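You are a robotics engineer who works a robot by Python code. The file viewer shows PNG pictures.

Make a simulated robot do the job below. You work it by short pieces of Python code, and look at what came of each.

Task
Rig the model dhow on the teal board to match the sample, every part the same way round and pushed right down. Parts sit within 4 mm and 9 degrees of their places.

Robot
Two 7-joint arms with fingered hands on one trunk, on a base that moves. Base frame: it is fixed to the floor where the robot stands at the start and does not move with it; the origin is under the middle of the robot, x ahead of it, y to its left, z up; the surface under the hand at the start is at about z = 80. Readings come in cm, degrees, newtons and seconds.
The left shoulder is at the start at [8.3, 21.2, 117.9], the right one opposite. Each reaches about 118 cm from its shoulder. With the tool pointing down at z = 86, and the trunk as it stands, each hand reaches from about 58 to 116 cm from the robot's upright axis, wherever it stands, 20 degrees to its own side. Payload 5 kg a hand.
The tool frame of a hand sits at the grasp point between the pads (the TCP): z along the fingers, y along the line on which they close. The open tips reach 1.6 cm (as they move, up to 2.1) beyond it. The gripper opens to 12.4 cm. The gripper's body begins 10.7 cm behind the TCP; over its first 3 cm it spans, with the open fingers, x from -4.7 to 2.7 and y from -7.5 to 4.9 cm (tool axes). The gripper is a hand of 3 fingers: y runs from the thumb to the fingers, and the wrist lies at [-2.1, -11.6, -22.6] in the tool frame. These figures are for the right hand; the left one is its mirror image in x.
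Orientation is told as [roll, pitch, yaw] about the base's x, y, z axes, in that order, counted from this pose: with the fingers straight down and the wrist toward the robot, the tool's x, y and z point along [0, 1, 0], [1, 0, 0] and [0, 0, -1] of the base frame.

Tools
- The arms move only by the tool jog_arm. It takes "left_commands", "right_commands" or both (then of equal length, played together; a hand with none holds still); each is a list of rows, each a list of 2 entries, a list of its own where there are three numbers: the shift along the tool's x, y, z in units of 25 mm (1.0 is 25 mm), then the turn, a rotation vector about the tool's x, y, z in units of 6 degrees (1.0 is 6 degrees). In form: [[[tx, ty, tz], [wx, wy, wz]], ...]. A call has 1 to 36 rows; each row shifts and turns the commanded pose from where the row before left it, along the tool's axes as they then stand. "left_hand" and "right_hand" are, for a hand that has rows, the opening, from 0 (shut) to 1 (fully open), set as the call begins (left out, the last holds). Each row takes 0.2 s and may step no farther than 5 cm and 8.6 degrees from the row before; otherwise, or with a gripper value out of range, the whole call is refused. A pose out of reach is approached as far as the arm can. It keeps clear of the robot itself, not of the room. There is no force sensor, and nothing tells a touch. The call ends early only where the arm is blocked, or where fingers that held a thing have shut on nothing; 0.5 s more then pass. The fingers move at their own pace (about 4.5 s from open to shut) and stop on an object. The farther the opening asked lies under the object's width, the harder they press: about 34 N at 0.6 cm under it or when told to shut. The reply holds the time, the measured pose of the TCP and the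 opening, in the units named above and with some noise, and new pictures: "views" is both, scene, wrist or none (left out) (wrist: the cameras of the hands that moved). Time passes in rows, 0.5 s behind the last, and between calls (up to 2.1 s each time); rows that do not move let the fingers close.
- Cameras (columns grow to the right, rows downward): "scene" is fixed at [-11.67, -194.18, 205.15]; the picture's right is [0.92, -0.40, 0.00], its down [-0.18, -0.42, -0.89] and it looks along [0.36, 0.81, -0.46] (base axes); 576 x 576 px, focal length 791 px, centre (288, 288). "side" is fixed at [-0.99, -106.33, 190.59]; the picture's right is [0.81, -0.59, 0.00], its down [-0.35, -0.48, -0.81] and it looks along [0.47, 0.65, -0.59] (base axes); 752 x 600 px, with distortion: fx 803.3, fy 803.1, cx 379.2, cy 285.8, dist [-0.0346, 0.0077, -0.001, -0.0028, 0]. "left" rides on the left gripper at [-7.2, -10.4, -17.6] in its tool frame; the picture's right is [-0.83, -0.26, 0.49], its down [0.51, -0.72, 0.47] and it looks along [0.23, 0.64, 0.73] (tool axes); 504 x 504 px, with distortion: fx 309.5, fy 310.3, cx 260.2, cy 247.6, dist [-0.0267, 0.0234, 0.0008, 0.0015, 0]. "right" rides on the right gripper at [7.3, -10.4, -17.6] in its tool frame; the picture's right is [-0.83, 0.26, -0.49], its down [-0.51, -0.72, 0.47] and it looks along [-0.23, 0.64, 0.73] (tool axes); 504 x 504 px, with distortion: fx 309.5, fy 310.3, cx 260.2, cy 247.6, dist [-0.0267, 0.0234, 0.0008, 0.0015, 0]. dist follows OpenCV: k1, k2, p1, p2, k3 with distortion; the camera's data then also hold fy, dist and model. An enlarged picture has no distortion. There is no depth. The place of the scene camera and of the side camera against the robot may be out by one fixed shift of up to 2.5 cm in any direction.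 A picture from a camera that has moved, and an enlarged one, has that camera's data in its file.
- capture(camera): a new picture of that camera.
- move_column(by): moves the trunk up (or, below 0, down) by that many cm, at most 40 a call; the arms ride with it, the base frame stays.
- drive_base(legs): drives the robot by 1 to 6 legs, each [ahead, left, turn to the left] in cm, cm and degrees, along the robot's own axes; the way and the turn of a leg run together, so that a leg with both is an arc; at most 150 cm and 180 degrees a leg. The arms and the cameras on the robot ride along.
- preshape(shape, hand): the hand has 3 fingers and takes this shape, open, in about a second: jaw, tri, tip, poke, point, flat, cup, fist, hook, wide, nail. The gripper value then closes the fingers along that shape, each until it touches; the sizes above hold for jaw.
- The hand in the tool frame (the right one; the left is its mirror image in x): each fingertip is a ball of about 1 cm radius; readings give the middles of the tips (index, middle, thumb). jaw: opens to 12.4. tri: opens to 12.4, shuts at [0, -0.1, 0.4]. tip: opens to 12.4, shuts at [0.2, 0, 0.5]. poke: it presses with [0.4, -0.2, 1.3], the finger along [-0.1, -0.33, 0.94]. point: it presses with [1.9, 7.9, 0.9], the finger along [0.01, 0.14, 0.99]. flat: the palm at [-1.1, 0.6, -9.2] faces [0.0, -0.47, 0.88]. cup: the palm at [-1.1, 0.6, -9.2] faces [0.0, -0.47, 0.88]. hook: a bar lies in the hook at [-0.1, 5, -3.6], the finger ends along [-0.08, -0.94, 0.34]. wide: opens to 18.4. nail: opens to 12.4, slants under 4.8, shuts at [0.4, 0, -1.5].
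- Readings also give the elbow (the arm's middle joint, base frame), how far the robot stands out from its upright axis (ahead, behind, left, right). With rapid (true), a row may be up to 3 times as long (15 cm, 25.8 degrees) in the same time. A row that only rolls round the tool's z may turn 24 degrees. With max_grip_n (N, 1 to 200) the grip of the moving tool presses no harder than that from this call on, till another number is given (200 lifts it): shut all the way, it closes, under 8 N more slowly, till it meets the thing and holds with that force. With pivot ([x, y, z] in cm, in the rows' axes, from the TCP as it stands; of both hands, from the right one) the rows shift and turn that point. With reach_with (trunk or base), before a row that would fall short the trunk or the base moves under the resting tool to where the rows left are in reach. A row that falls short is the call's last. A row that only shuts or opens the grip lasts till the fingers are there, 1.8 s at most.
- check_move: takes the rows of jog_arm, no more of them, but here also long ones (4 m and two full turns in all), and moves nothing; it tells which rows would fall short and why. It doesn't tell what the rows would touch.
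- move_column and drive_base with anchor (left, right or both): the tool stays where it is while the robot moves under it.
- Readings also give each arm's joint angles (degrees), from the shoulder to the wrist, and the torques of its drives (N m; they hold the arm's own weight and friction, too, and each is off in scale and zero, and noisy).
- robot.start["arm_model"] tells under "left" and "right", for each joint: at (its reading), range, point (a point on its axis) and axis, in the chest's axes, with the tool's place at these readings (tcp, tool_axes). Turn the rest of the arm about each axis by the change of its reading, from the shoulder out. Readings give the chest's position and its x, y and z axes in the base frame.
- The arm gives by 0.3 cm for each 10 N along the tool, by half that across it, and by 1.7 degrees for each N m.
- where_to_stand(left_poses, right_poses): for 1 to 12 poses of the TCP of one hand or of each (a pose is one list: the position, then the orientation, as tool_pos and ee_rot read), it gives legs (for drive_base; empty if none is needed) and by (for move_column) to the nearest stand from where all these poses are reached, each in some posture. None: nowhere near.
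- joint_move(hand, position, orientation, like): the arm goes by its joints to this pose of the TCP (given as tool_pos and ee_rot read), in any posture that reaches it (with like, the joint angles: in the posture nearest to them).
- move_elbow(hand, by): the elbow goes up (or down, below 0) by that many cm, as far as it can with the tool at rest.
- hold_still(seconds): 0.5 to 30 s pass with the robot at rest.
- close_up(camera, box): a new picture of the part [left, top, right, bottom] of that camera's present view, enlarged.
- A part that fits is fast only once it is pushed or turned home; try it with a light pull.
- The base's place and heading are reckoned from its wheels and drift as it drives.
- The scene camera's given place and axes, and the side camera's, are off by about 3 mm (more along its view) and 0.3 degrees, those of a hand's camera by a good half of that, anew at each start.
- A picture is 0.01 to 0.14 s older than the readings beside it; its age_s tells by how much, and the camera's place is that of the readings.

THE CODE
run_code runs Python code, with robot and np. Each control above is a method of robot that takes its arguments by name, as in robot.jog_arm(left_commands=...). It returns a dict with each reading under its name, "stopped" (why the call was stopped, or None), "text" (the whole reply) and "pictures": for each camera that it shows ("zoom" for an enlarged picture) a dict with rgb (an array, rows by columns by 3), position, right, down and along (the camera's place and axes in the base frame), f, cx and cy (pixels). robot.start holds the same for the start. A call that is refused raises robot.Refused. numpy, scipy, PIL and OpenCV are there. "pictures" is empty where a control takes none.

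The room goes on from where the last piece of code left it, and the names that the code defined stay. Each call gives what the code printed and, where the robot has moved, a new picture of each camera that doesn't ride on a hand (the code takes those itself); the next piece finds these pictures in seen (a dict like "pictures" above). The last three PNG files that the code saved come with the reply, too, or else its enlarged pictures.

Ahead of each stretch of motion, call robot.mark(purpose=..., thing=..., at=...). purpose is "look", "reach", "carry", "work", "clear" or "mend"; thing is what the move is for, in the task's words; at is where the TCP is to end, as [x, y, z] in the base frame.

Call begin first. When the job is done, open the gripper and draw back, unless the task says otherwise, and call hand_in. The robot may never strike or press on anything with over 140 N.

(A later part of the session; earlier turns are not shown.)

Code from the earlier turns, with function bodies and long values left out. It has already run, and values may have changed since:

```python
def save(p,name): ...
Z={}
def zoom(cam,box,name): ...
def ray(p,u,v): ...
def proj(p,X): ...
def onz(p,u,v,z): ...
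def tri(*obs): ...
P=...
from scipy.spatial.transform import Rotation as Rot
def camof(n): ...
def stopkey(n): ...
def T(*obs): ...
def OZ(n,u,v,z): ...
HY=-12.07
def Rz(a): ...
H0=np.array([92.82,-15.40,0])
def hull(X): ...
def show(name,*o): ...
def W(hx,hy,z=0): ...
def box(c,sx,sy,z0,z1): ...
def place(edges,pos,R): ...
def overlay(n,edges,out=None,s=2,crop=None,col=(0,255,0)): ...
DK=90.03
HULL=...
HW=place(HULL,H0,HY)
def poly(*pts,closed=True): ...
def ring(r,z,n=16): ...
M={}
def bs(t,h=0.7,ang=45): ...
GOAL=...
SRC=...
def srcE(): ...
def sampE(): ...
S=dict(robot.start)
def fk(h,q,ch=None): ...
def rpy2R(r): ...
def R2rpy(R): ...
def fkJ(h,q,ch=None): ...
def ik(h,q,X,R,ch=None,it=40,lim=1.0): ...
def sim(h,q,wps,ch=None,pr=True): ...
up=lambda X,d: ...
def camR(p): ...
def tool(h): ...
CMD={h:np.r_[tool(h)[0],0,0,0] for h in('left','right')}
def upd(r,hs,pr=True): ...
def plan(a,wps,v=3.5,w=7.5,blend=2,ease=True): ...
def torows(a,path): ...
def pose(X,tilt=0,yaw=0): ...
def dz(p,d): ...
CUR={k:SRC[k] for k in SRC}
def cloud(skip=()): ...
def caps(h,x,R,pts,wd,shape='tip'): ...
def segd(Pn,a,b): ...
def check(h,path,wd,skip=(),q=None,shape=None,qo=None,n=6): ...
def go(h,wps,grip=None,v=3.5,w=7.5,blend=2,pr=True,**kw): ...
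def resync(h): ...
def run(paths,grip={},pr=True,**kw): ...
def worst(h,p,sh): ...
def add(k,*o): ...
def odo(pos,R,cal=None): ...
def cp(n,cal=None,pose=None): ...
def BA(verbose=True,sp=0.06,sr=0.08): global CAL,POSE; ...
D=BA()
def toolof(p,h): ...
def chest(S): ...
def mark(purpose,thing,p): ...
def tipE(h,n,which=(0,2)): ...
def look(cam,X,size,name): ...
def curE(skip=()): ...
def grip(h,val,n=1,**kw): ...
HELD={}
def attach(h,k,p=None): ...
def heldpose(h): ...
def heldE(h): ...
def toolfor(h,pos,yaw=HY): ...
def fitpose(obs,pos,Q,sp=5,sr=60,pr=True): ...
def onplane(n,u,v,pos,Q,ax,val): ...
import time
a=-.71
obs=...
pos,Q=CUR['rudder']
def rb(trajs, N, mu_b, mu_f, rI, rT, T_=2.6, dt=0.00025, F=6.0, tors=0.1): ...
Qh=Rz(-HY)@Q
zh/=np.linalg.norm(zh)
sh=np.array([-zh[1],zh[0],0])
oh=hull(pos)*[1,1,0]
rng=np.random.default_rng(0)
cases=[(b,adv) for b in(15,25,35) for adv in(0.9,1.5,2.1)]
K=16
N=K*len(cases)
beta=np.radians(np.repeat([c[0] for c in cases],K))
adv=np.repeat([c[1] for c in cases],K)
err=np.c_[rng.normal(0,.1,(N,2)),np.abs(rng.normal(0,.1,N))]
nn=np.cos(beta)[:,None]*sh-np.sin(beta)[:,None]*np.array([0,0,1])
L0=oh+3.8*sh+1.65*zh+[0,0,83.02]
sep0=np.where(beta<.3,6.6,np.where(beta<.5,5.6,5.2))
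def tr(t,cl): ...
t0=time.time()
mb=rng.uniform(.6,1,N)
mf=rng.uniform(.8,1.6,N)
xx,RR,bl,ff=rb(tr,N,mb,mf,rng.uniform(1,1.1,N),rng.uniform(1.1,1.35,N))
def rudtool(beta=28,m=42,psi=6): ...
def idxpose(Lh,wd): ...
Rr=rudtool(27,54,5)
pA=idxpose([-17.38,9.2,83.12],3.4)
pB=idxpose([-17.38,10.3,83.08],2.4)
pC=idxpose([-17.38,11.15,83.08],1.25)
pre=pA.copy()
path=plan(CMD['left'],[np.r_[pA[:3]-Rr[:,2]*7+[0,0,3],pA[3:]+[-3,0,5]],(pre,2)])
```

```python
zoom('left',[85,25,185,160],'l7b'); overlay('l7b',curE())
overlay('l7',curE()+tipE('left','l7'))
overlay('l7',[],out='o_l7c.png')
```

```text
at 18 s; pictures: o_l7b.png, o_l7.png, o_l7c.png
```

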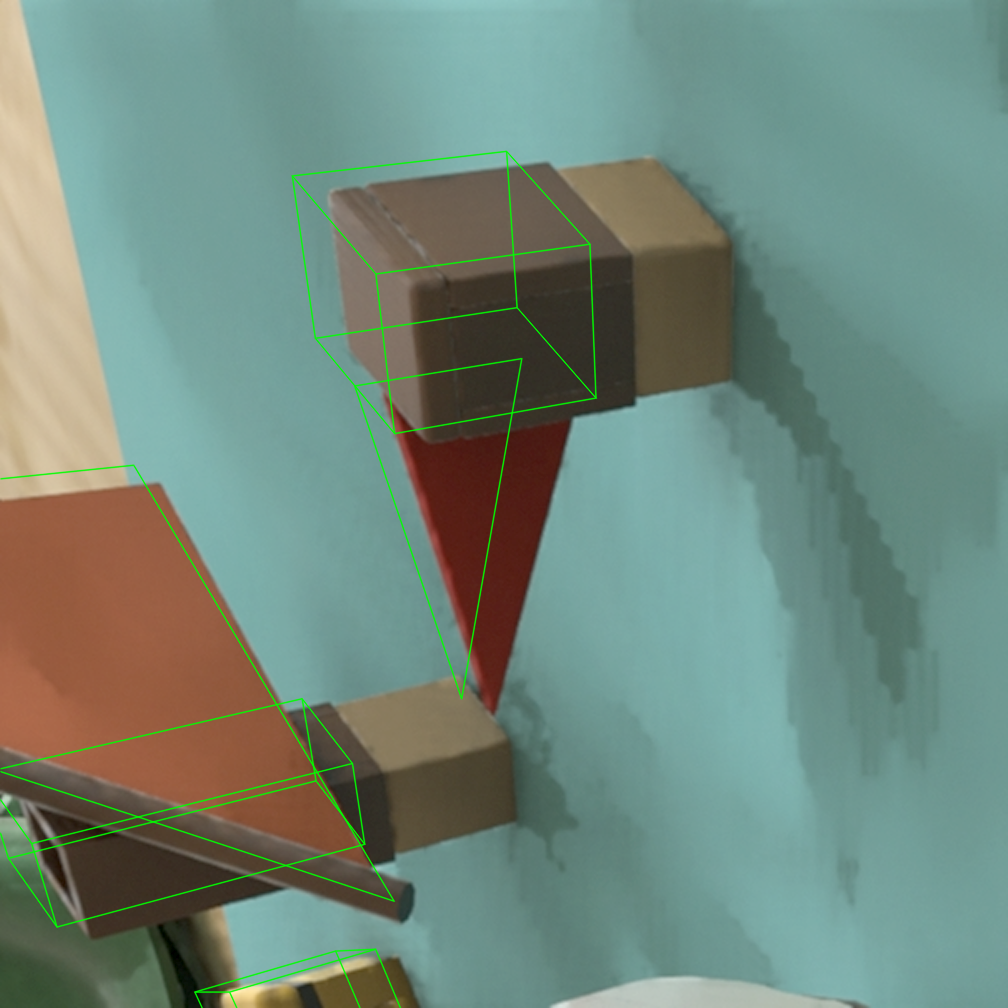

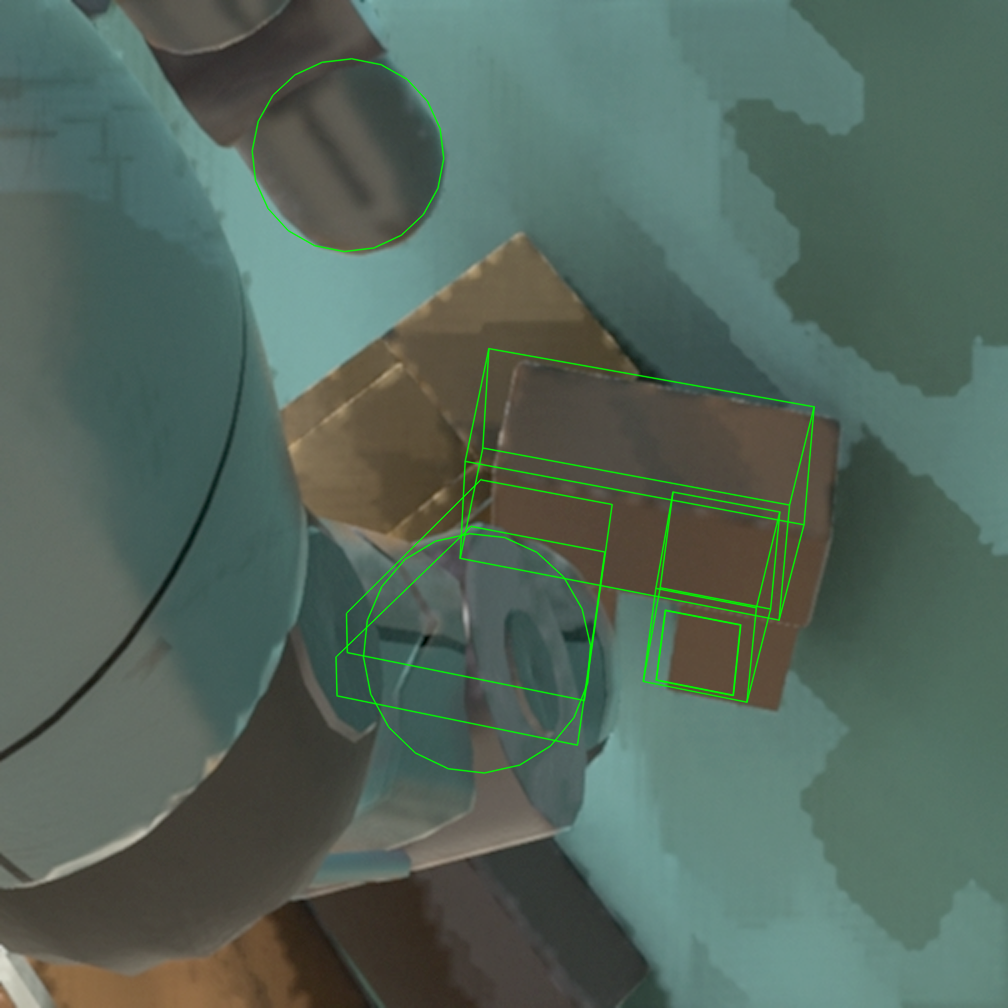

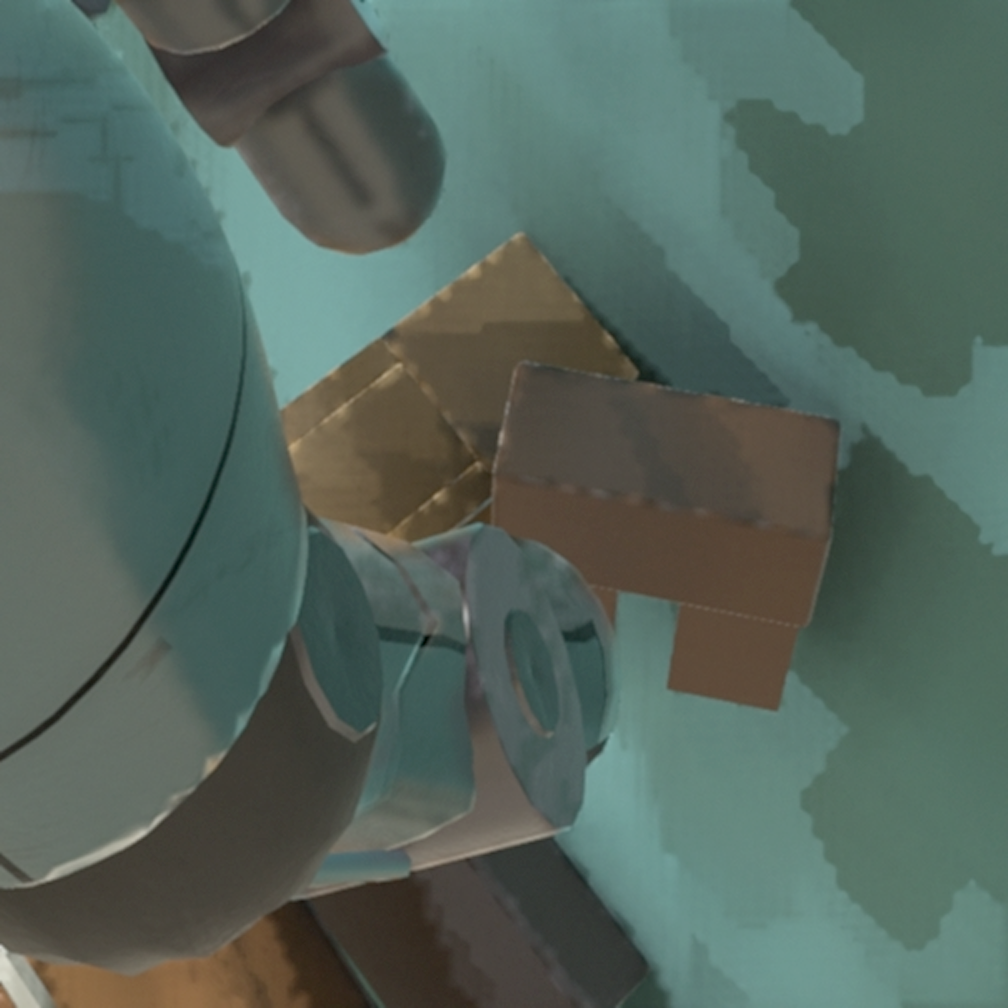

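```python
add('rh_fb',('l6',200,5.5),('s4',527,284)); add('rh_nb',('l6',310,50.5),('s4',469,299)); add('rh_ns',('l6',264,161),('s4',442,264),('r_rud',17,121),('c_p1',222,42)); add('rh_fs',('l6',152.5,107),('s4',499,248.5))
add('rh_bot',('s4',467,413),('l7',260.3,116),('l6',347.3,120),('r_rud',108,314))
add('pen_b',('r_pen',125,260),('c_p1',130,296),('l7b',206,140)); add('pen_cb',('r_pen',176,343),('c_p1',136,354),('l7b',274,81)); add('pen_hb',('r_pen',176,360),('c_p1',137,375),('l7b',327.5,78.5)); add('pen_tip',('l7b',246,358))
add('red_c',('l7b',80,242)); add('red_lo',('r_sail',46,171),('s_p',215,274),('c_p1',352,313),('l7b',202.5,451))
add('rf_a',('l7',260,181),('s4',403,360),('l6',405,198)); add('rf_b',('l7',420,210.5),('s4',342,367)); add('rf_c',('l7',416,266.5),('s4',329,330),('l6',417,407)); add('rf_d',('l7',404,313.5),('l6',305,388)); add('rf_e',('l7',247.5,237.5),('l6',399,228),('s4',390,321))
D0=D; D=BA(False)
for k in ['mz_fs','mz_nb','st_fs','st_ns','mn_fs','mn_nb','bw_fb','miz_tip','main_tip','pen_hb','rh_bot','bowh_b','hold_nr','wsl_a','cab_fl','bar_top','rf_a','rf_b','rf_c','rf_d','rf_e','rh_nb','rh_ns']: print(k,hull(D[k][0]),D[k][1],hull(D[k][0])-hull(D0[k][0]) if k in D0 else '')
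```

```text
{'left': array([-0.17,  0.04,  0.1 ,  0.07, -0.07,  0.02]), 'right': array([ 0.04, -0.  , -0.13,  0.06, -0.01, -0.01]), 'side': array([-0.07,  0.04, -0.07, -0.07, -0.17, -0.04]), 'scene': array([ 0.03, -0.07,  0.08,  0.04,  0.3 ,  0.17]), 'shift': array([-0.78,  1.27,  0.81]), 'odo': array([ 0.08, -0.68,  0.19])}
[('l', array([-0.02, -0.01,  0.01,  0.04,  0.  , -0.03])), ('l', array([-0.  , -0.01, -0.03, -0.  , -0.03,  0.01])), ('l', array([ 0.01, -0.  , -0.02, -0.03,  0.02,  0.03])), ('l', array([ 0.02,  0.02,  0.01,  0.01, -0.03,  0.  ])), ('r', array([-0.  , -0.  ,  0.01,  0.05, -0.  ,  0.02])), ('r', array([-0.01,  0.  ,  0.  , -0.05, -0.01, -0.01]))]
mz_fs [ 1.11 12.93 93.25] [1.4 4.8 1.1 0.9]
mn_nb [-1.05 -0.88 93.39] [4.2 1.1 0.8 2.3]
mz_fs [ 1.11 12.93 93.25] [1.4 4.8 1.1 0.9] [ 0.09  0.17 -0.1 ]
mz_nb [-0.96 11.12 93.07] [1.  0.5 1.2 0.7] [ 0.09  0.17 -0.1 ]
st_fs [ 1.16 25.68 89.86] [0.9 1.6 1.  0.7] [ 0.1   0.22 -0.12]
st_ns [-1.01 25.72 89.89] [0.5 1.  0.6 0.8] [ 0.1   0.22 -0.12]
mn_fs [ 1.22  1.18 93.51] [1.9 1.5 0.9 1.5 0.9] [ 0.09  0.13 -0.09]
mn_nb [-1.05 -0.88 93.39] [4.2 1.1 0.8 2.3] [ 0.08  0.12 -0.08]
bw_fb [  1.13 -11.01  92.41] [0.9 0.5 0.9 1.4 0.8 0.9] [ 0.07  0.07 -0.07]
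miz_tip [-25.84 -24.87  99.32] [1.  0.9 1.4] [-0.01  0.03 -0.06]
main_tip [  0.99 -24.88 105.35] [0.4 0.7 1.8 3.4 2.7] [ 0.05  0.03 -0.02]
pen_hb [-25.61 -11.71  81.78] [0.3 0.6 0.7] 
rh_bot [-15.99   8.91  81.8 ] [0.2 1.2 1.7 1.2] 
bowh_b [-17.97  -4.04  81.78] [0.1 0.1 0.1] [ 0.03  0.11 -0.13]
hold_nr [  0.04 -25.99  81.86] [0.8 1.2 1.2 1.1] [ 0.07  0.03 -0.1 ]
wsl_a [-13.98  27.89  88.15] [1.1 2.1 0.2 1.4] [ 0.06  0.25 -0.16]
cab_fl [-25.13  35.67  84.85] [0.2 0.2 0.2] [ 0.03  0.29 -0.19]
bar_top [-3.03 37.73 84.79] [3.6 0.4 2.4] [ 0.11  0.29 -0.17]
rf_a [-17.87  10.24  83.88] [0.4 1.  0.6] 
rf_b [-19.06  12.85  81.97] [0.2 0.3] 
rf_c [-19.21  13.62  83.05] [1.2 1.9 1.1] 
rf_d [-17.38  14.32  82.93] [0.1 0.1] 
rf_e [-18.12  10.99  85.09] [1.2 1.6 1.7] 
rh_nb [-16.01   8.9   86.99] [0.7 0.9] 
rh_ns [-16.01  11.15  86.91] [0.1 0.3 1.1 0.8]
at 18 s; pictures: none, as the robot has not moved
```

```python
def hp(*ks): return np.mean([hull(D[k][0]) for k in ks],0)
def rebuild():
    global HULL,HW,DK
    mn=hp('mn_fs','mn_fb','mn_nb','mn_ns'); mz=hp('mz_fs','mz_fb','mz_nb','mz_ns'); bw=hp('bw_fs','bw_fb','bw_nb','bw_ns'); st=hp('st_fs','st_ns')-[0,1.08,0]; p1=hp('peg1'); p2=hp('peg2')
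    DK=st[2]+0.02; A=np.array([mn,mz,bw,st,p1,p2]); co=np.polyfit(A[:,1],A[:,0],1); ln=lambda y:(np.polyval(co,y),y); print('line',co,'deck',DK); print(A)
    cy=mz[1]+(st[1]-mz[1])*(18.4-11.87)/(24.4-11.87)
    GOAL.update(mizzen=(*ln(mz[1]),DK),main=(*ln(mn[1]),DK),crate=(*ln(p2[1]),DK),barrel=(*ln(p1[1]),DK),cabin=(*ln(cy),DK),rudder=(*ln(st[1]),st[2]),bowsprit=(*ln(bw[1]),DK),red=(*ln(mz[1]),DK+3.85),white=(*ln(mn[1]),DK+7.05),pennant=(*ln(mn[1]),DK+21.7))
    HULL=box(GOAL['main'],2.22,2.22,DK,mn[2])+box(GOAL['mizzen'],2.05,2.05,DK,mz[2])+box(GOAL['bowsprit'],2.22,2.22,DK,bw[2])+box(GOAL['barrel'],1,1,DK,DK+1.6)+box(GOAL['crate'],1,1,DK,DK+1.6)+box(GOAL['cabin'],3.4,4.2,DK,DK+1.05)+box(GOAL['rudder'],2.15,2.15,DK-2.4,st[2])
    HW=place(HULL,H0,HY)
rebuild(); BZ=81.8
def resrc():
    SRC['mizzen']=(W(*hp('miz_tip')[:2],BZ+.05),HY); SRC['main']=(W(*hp('main_tip')[:2],BZ+.05),HY)
    SRC['white']=(W(*(hp('wsl_a','wsl_b','wsl_c','wsl_d')-[0,0,4.5])),HY); SRC['barrel']=(W(*hp('bar_top')[:2],BZ),HY)
    SRC['pennant']=(W(*(hp('pen_cb')+[.82,.82,0])),HY-90); SRC['bowsprit']=(W(*(hp('bowh_b')+[1.11,1.11,0])),HY+90)
    SRC['red']=(W(-13.82,-16.98,83.82),HY+180); SRC['cabin']=(np.array([72.35,23.4,BZ]),68.); SRC['crate']=(np.array([84.66,-35.7,BZ+.05]),30.)
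resrc()
for k in SRC:
    if k!='rudder': CUR[k]=SRC[k]
M['rudder']=box((0,1.0),1.38,3.45,0,2.0)+M['rudder'][12:]
L=np.array([(.69,2.72,2),(.69,-.72,2),(-.69,-.72,2),(-.69,-.72,0),(-.69,2.72,2)]); 
obs=[(n,l,u,v) for l,k in zip(L,['rf_a','rf_b','rf_c','rf_d','rf_e']) for n,u,v in P[k]]+[('l6',(-.69,2.72,0),285,216)]
CUR['rudder']=fitpose(obs,*CUR['rudder']); pos,Q=CUR['rudder']; print(hull(pos)); print(Rz(-HY)@Q)
for o in [[('l6',34,106),('s4',557,252.5)],[('l6',188,361),('l7',389,355)],[('l6',176,301),('l7',334,344)]]: print(Q.T@(T(*o)[0]-pos))
for u,v,t in [(51,239,.3),(34,106,.3),(92,103,.3),(290,273,.3),(295,318,.6),(304,382,.6),(188,361,.6),(183,301,.6),(175,301,.45)]: print(u,v,onplane('l6',u,v,pos,Q,0,-t))
overlay('l7',curE()+tipE('left','l7'))
```

```text
line [0.   0.05] deck 89.89269938084952
[[ 0.09  0.13 93.47]
 [ 0.07 12.02 93.17]
 [ 0.06 -9.91 92.38]
 [ 0.07 24.62 89.87]
 [ 0.05  6.13 91.76]
 [-0.02 -4.98 91.87]]
shift [ 0.14  0.01 -0.07] turn [0.68 1.02 0.45] sd [0.02 0.02 0.04 0.57 1.05 0.6 ] px [0.2 1.  1.7 0.7 1.1 2.  1.6 2.4 1.4 0.8 1.8 2.4 2.4 2.3]
[-17.03  13.39  82.8 ]
[[ 0.16  0.33 -0.93]
 [-0.55 -0.76 -0.36]
 [-0.82  0.57  0.06]]
[-0.27  4.36 -4.94]
[-0.57 -0.66 -2.24]
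[-0.55  0.6  -2.32]
51 239 [-0.3   1.41 -4.95]
34 106 [-0.3   4.38 -4.92]
92 103 [-0.3   4.54 -3.64]
290 273 [-0.3   1.38 -0.1 ]
295 318 [-0.6   0.63 -0.04]
304 382 [-0.6  -0.67 -0.02]
188 361 [-0.6  -0.66 -2.23]
183 301 [-0.6   0.62 -2.18]
175 301 [-0.45  0.51 -2.39]
at 18 s; pictures: o_l7.png
```

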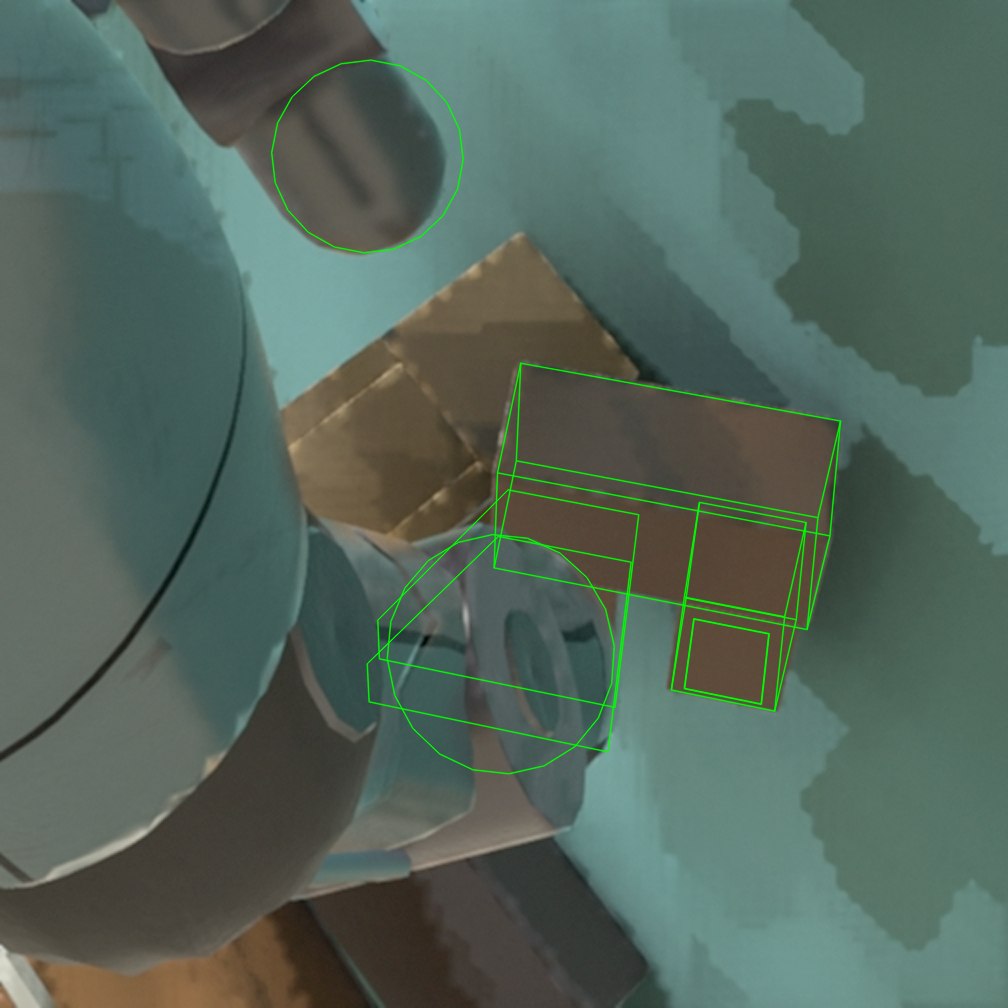

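```python
def blade(x): return poly((x,1.38,0),(x,2.72,0),(x,4.4,-3.65),(x,4.4,-4.93),(x,1.38,-4.93))
M['rudder']=box((0,1.0),1.38,3.45,0,2.0)+blade(.3)+blade(-.3)+box((0,0),1.26,1.26,-2.2,0)+box((0,0),1,1,-2.4,-2.4)
def idxpose(Lh,wd): return np.r_[W(*Lh)-Rr@np.array([-0.03,wd/2+1.02,0.53])-[0.1,0,0],R2rpy(Rr)]
pA=idxpose([-17.25,9.25,82.92],3.35); pB=idxpose([-17.25,10.3,82.86],2.4); pC=idxpose([-17.25,11.15,82.86],1.25)
go('left',[pA],v=1.0,pr=False)
go('left',[pB],grip=2.4/12,v=0.35)
look('left',W(-17,11.5,84.5),11,'l8'); overlay('l8',curE()+tipE('left','l8'))
look('side',W(-17,11.5,85),11,'s8'); overlay('s8',curE(),crop=[150,120,560,450],s=3)
```

```text
left stopped None t 21.5 cmd [ 77.48   0.08  84.17  54.    27.   -86.53] 
  cam-tool [77.46 -0.07 84.27] [ 53.82  27.14 -86.8 ] read [77.6, 0.32, 84.12] [53.8, 27.1, -86.9] 
  w 2.49 tips [[-0.16, 2.22, 0.39], [1.33, -0.43, -5.76], [-0.06, -2.3, 0.32]] 
  q [74.1, 58.4, -51.3, 114.9, 46.7, -54.5, -63.8] tq [27.39, 17.85, 18.36, 4.25, -0.18, 1.42, -0.29] elbow [28.52, 32.93, 99.64] hy 33.8 chest [5.84, -27.2, 119.12]
at 22 s; pictures: scene, side, o_l8.png, s8.png, o_s8.png
```

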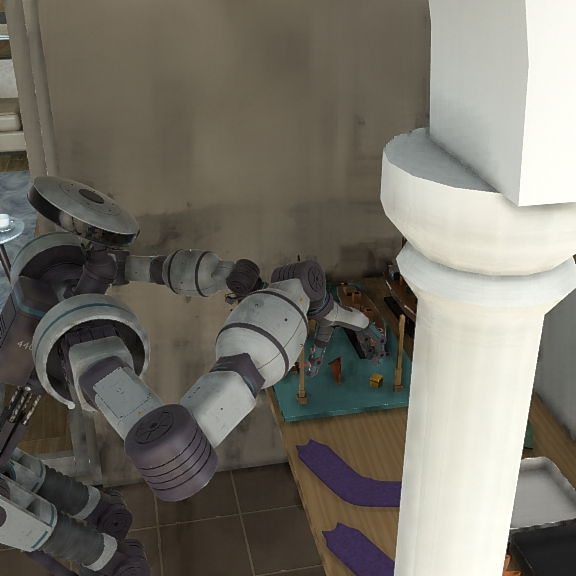

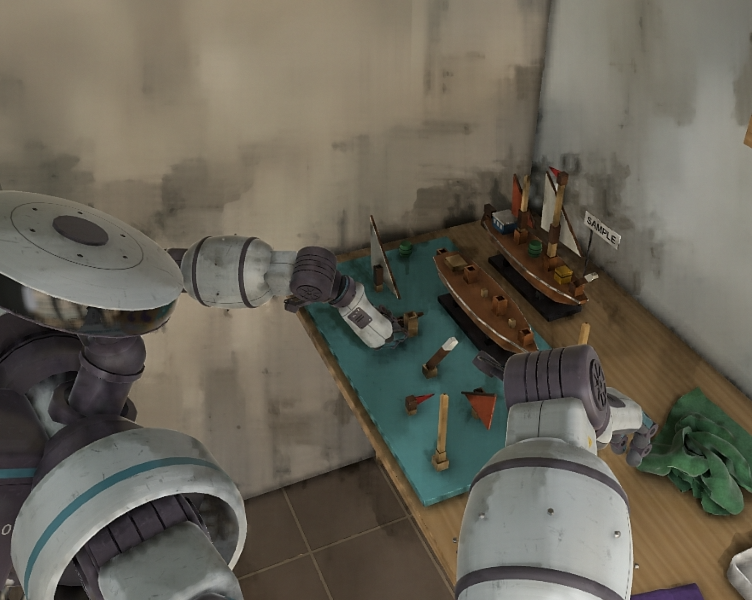

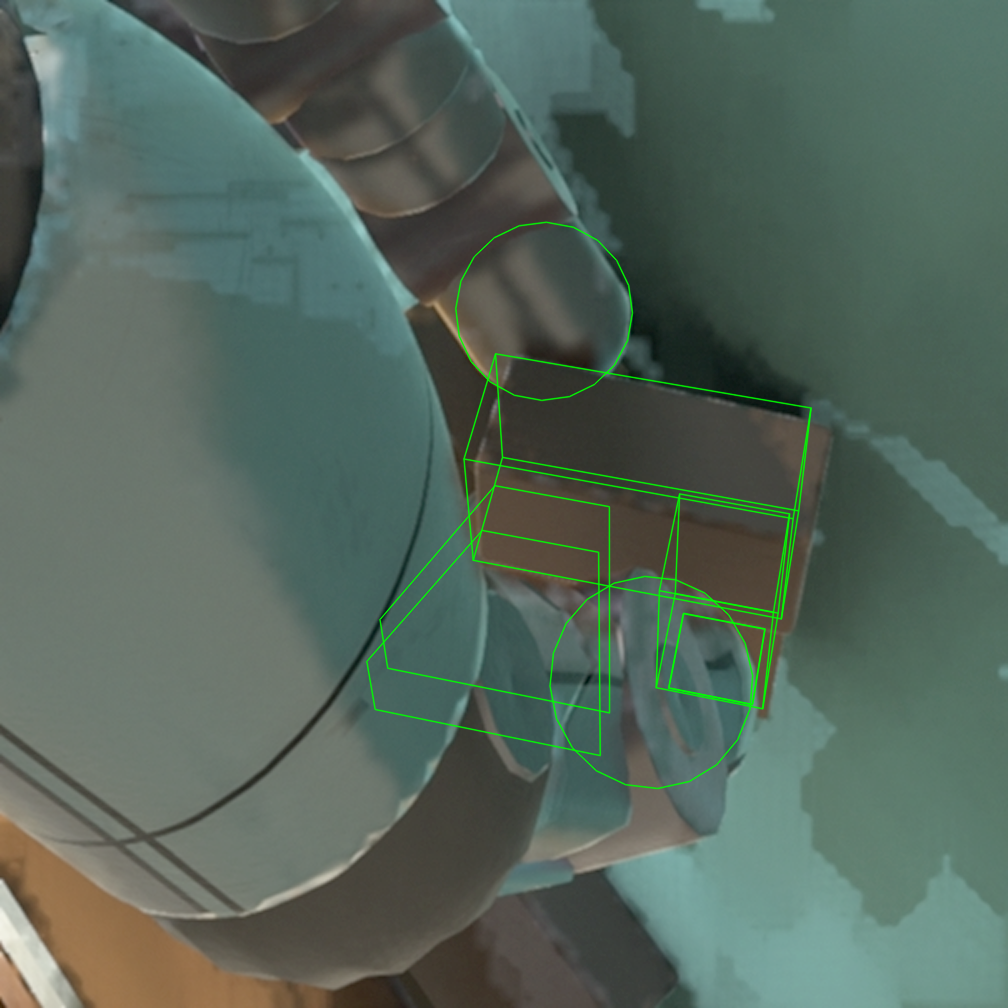

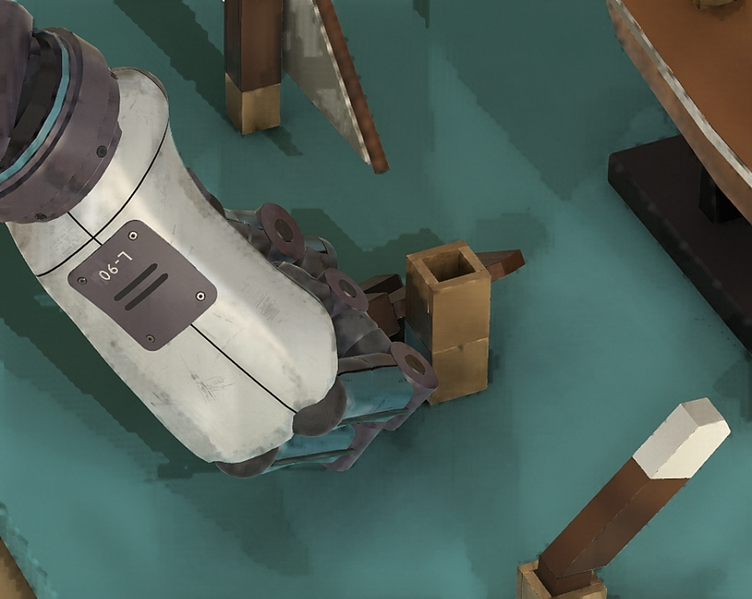

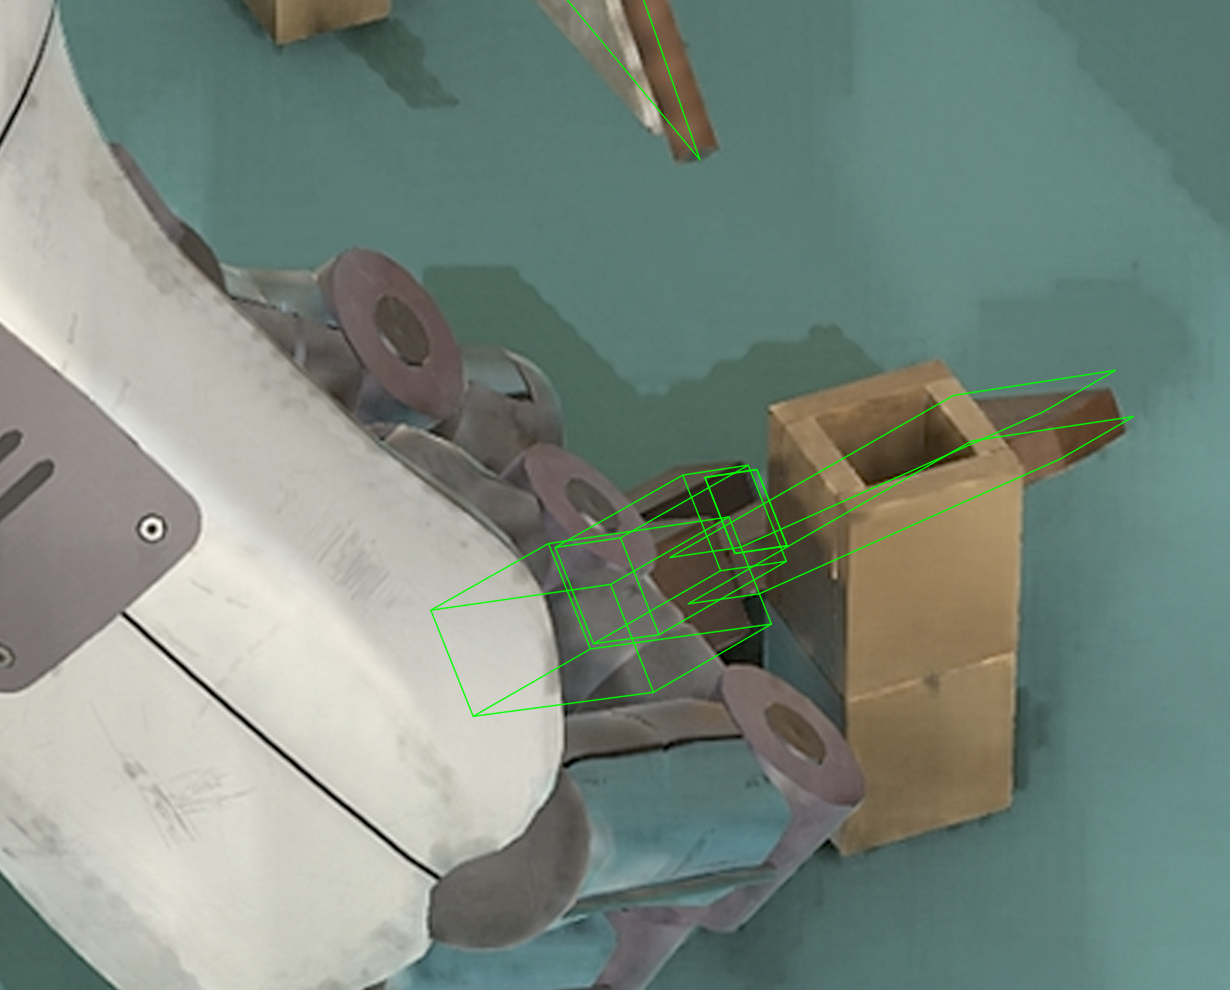

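```python
pC=idxpose([-17.3,11.1,82.95],1.25)
r=run({'left':np.vstack([plan(CMD['left'],[pC],v=0.35,blend=1),[pC]*2])},{'left':0},max_grip_n=8)
look('left',W(-17,11.5,84.5),11,'l9'); overlay('l9',tipE('left','l9'))
look('side',W(-17,11.5,85),11,'s9'); overlay('s9',[],crop=[150,120,560,450],s=3)
```

```text
left stopped None t 23.5 cmd [ 77.63   0.36  84.    54.    27.   -86.53] 
  cam-tool [77.5   0.27 84.  ] [ 53.8   27.05 -86.87] read [77.77, 0.55, 84.17] [54.0, 27.1, -86.9] 
  w 1.1 tips [[-0.24, 1.28, 0.49], [1.28, -0.38, -6.99], [0.13, -1.82, 0.37]] 
  q [74.0, 58.6, -51.2, 114.7, 46.9, -54.2, -64.1] tq [26.55, 16.88, 17.11, 4.54, -0.22, 0.89, -0.21] elbow [28.09, 33.01, 99.42] hy 33.8 chest [5.81, -27.21, 119.13]
at 24 s; pictures: scene, side, o_l9.png, s9.png, o_s9.png
```

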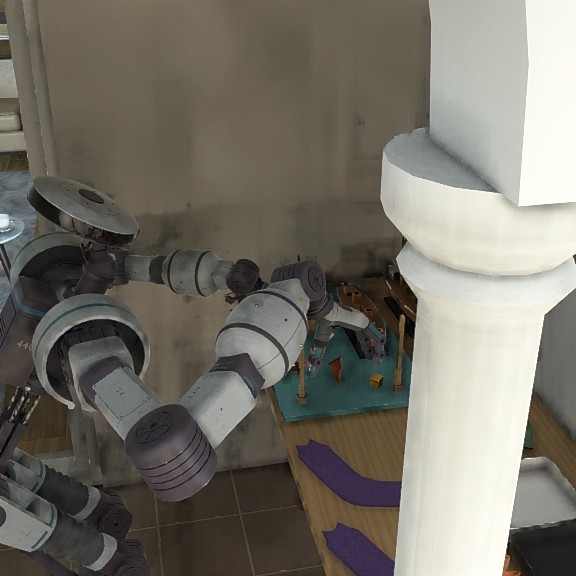

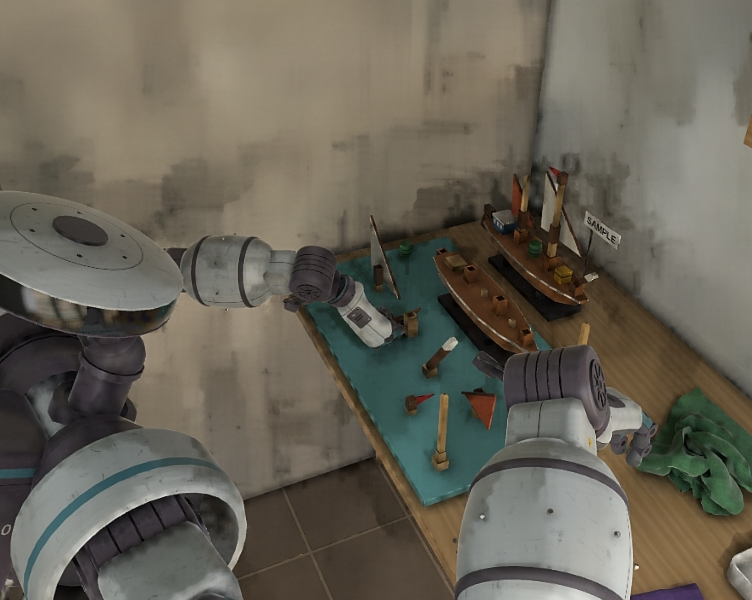

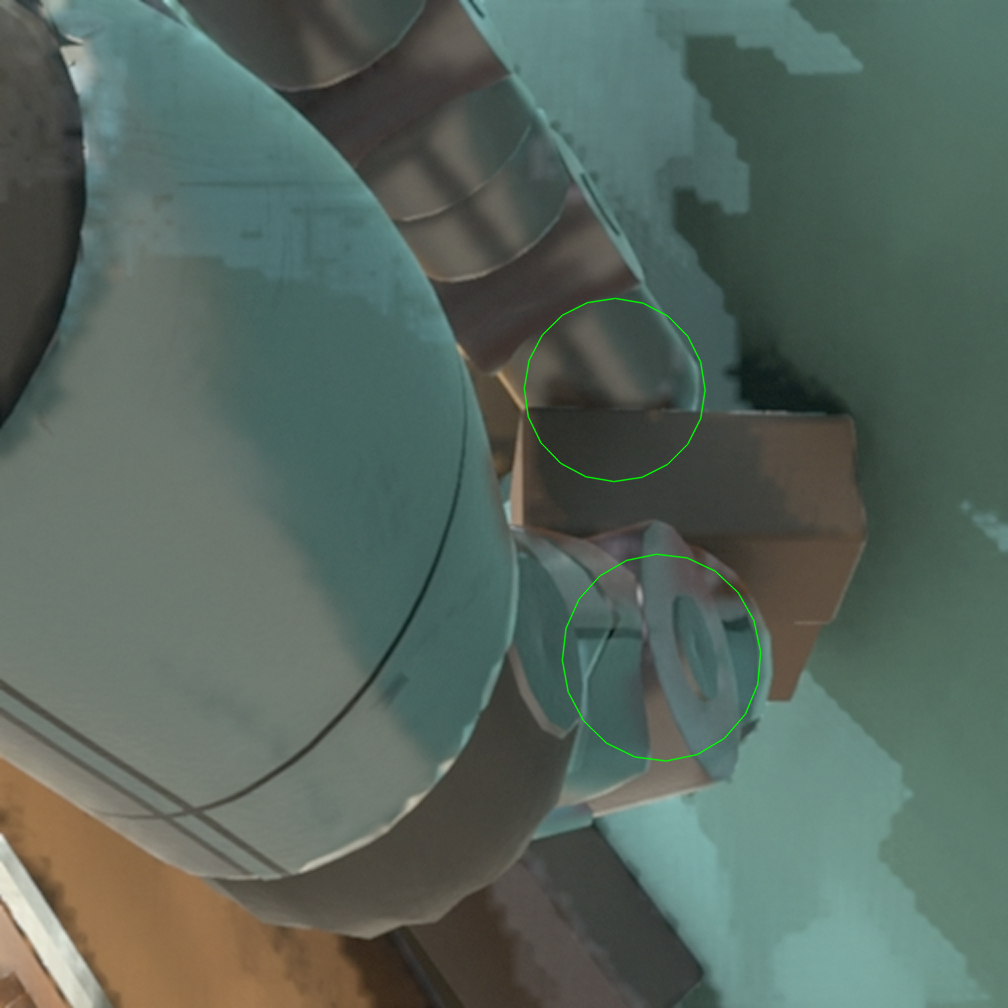

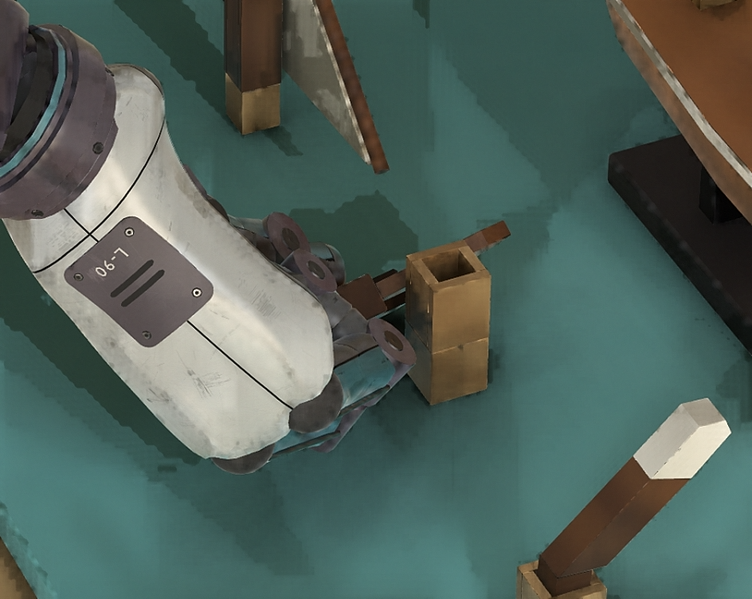

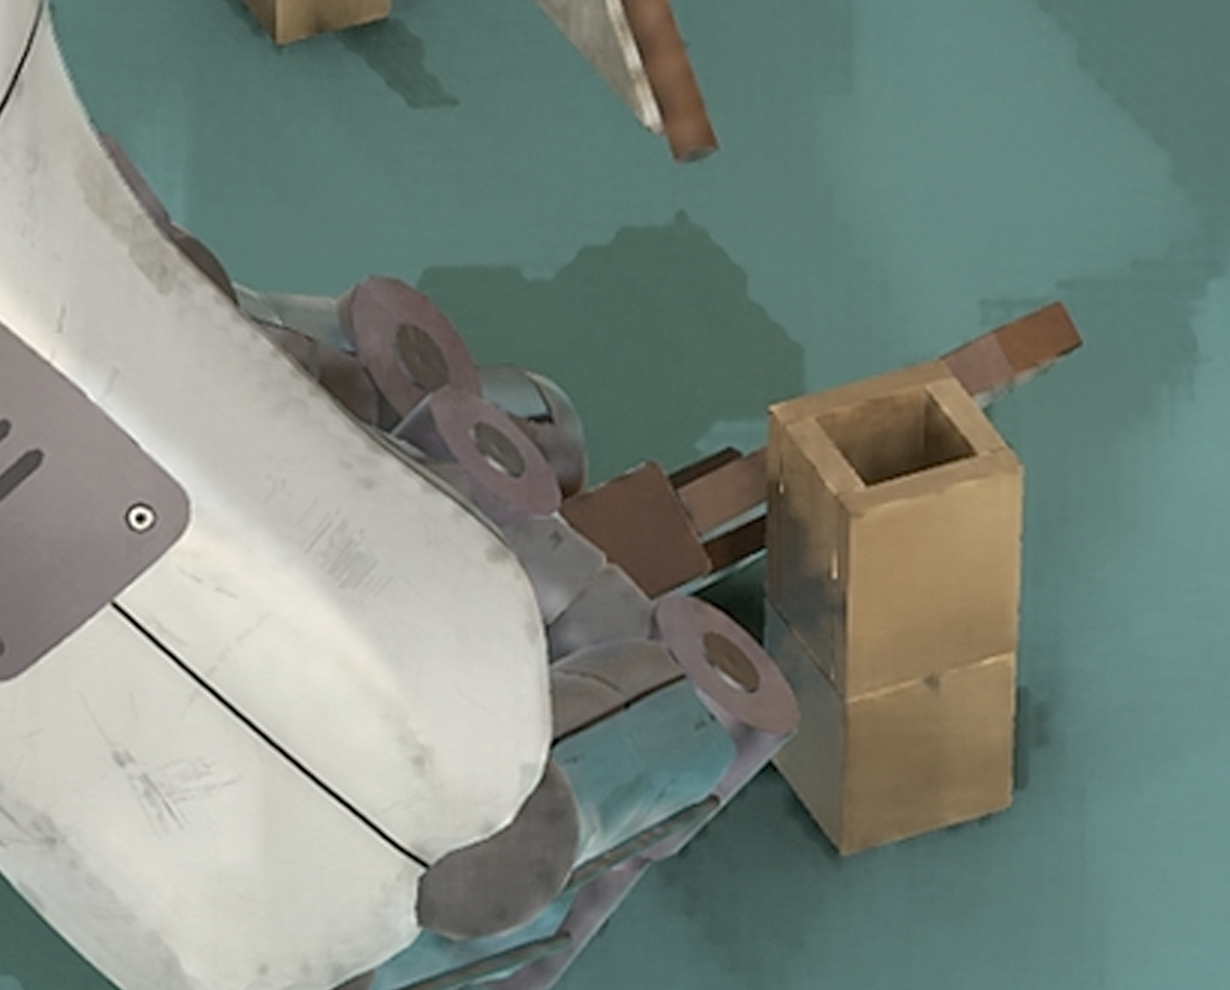

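```python
obs=[('l9',(.69,-.72,2),426.3,208),('l9',(-.69,-.72,2),433.3,268.3),('l9',(-.69,-.72,0),416.3,311),('l9',(.69,2.72,2),261.3,203.3),('l9',(-.63,-.63,-2.2),395,350.3),('s9',(-.69,2.72,0),369,273.5),('s9',(.69,2.72,0),387.3,310),('s9',(-.3,4.4,-4.93),503,220.5),('s9',(.3,4.4,-4.93),511,235)]
CUR['rudder']=fitpose(obs,*CUR['rudder']); pos,Q=CUR['rudder']; print(hull(pos)); print(Rz(-HY)@Q)
attach('left','rudder')
def contacts(h):
    k,t,Qt=HELD[h]; print('tips in part frame',[Qt.T@(np.array(a)-t) for a in S[h+'_fingertips']]); print('tool axes in part frame (cols)\n',Qt.T)
contacts('left')
dp=toolfor('left',W(*GOAL['rudder'])); print(dp)
q,e,pts=ik('left',[93,36,-26,53,76,-70,6],dp[:3]+[0,0,4],rpy2R(dp[3:]),it=200); print(q,e,[hull(a) for a in pts[3:6]])
```

```text
shift [ 0.01  0.36 -0.2 ] turn [-15.33  -3.78  -6.19] sd [0.05 0.02 0.03 0.81 0.63 0.68] px [1.9 1.4 0.9 3.7 1.  2.8 0.8 1.2 1.5]
[-17.09  13.74  82.61]
[[ 0.18  0.17 -0.97]
 [-0.75 -0.62 -0.24]
 [-0.64  0.77  0.02]]
held [-0.55 -0.49  2.32]
tips in part frame [array([1.47, 1.69, 1.26]), array([-1.24,  6.81,  6.5 ]), array([-1.64,  1.37,  1.22])]
tool axes in part frame (cols)
 [[-0.19  0.98  0.11]
 [ 0.79  0.22 -0.57]
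 [-0.58 -0.03 -0.81]]
[ 98.56  10.47  91.43 -35.62   1.47   0.61]
[ 93.71  35.61 -27.13  51.71  74.37 -70.2    8.33] 0.0007859743431207646 [array([-54.59,  24.27, 102.52]), array([-41.53,  30.56, 104.09]), array([-13.93,  38.55, 112.81])]
at 24 s; pictures: none, as the robot has not moved
```

```python
def plan(a,wps,v=3.5,w=7.8,blend=2):
    pts=[np.array(a,float)]; ts=[0.]
    for wp in wps:
        vv=v
        if isinstance(wp,tuple): wp,vv=wp
        b=np.array(wp,float); Rs=Rot.from_euler('xyz',np.linspace(pts[-1][3:],b[3:],11),degrees=True); ang=10*np.degrees((Rs[1:]*Rs[:-1].inv()).magnitude().max())
        ts.append(ts[-1]+max(np.linalg.norm(b[:3]-pts[-1][:3])/vv,ang/w,1e-3)); pts.append(b)
    pts=np.array(pts); Tt=ts[-1]+blend; n=max(1,int(np.ceil(Tt-1e-6))); out=[]
    for i in range(1,n+1):
        t=Tt*i/n; tt=np.linspace(t-blend,t,41)
        out.append([np.interp(tt,ts,pts[:,k]).mean() for k in range(6)])
    return np.array(out)
def heldclear(h,path):
    k,t,Qt=HELD[h]; cl=cloud([k]); L=np.concatenate([np.linspace(e[0],e[1],int(np.linalg.norm(e[1]-e[0])/0.7)+2) for e in M[k]])@Qt.T+t; best={}
    from scipy.spatial import cKDTree
    tr_={n:cKDTree(v) for n,v in cl.items()}
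    for i,c in enumerate(path):
        X=L@rpy2R(c[3:]).T+c[:3]
        for n in cl:
            d=tr_[n].query(X)[0].min()
            if n not in best or d<best[n][0]: best[n]=(round(float(d),1),i)
    print('held clear',sorted(best.items(),key=lambda kv:kv[1][0])[:4])
def reach(h,path):
    t=robot.check_move(**{h+'_commands':torows(CMD[h],path if len(path)<=36 else path[::-1][::2][::-1])})['text']; print(t.split('\n')[0] if t.startswith('every') else t); return t.startswith('every')
p0=CMD['left'].copy(); p1=p0+np.r_[W(-.3,.5)-W(0,0)+[0,0,5],0,0,0]
mid=np.r_[W(-4,22,100),dp[3:]+0.15*(p0[3:]-dp[3:])]
path=plan(p0,[(p1,1.3),mid,(dz(dp,5.4),2)],w=7,blend=3)
check('left',path,1.2,skip=['rudder']); heldclear('left',path)
if reach('left',path):
    mark('carry','rudder',dp)
    r=run({'left':path})
    X=heldpose('left')[0]
    look('left',X-[0,0,2.5],12,'l10'); overlay('l10',HW+heldE('left'))
    look('side',X-[0,0,2],12,'s10'); overlay('s10',HW+heldE('left'),crop=[200,100,550,500],s=3)
    overlay('l10',[],out='o_l10c.png'); overlay('l10',HW+heldE('left'))
```

```text
rows 29 ikerr 0.02 q [ 94  34 -23  52  70 -73   8] elb [ 45.  19. 102.] [('table', (0.0, 'idx', 0)), ('wall', (4.0, 'wrist', 28)), ('white', (5.3, 'thumb', 0)), ('hull', (5.5, 'mid', 14)), ('bowsprit', (6.4, 'palm', 0)), ('pennant', (11.0, 'palm', 0))]
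held clear [('hull', (0.6, 27)), ('white', (3.0, 9)), ('barrel', (9.7, 28)), ('bowsprit', (13.5, 0))]
every row is in reach
left stopped None t 29.8 cmd [ 98.56  10.47  96.83 -35.62   1.47   0.61] 
  cam-tool [98.57 10.53 96.84] [-35.27   1.12   0.61] read [98.66, 10.67, 96.77] [-35.3, 1.1, 0.3] 
  w 1.14 tips [[-0.31, 1.34, 0.45], [1.27, -0.28, -7.12], [-0.11, -1.71, 0.27]] 
  q [93.5, 34.2, -22.9, 52.4, 70.6, -72.6, 8.3] tq [44.75, 12.24, 9.75, 10.97, 1.18, 1.48, -0.14] elbow [45.05, 19.73, 102.1] hy 24.4 chest [5.83, -27.2, 119.15]
at 30 s; pictures: scene, side, o_s10.png, o_l10c.png, o_l10.png
```

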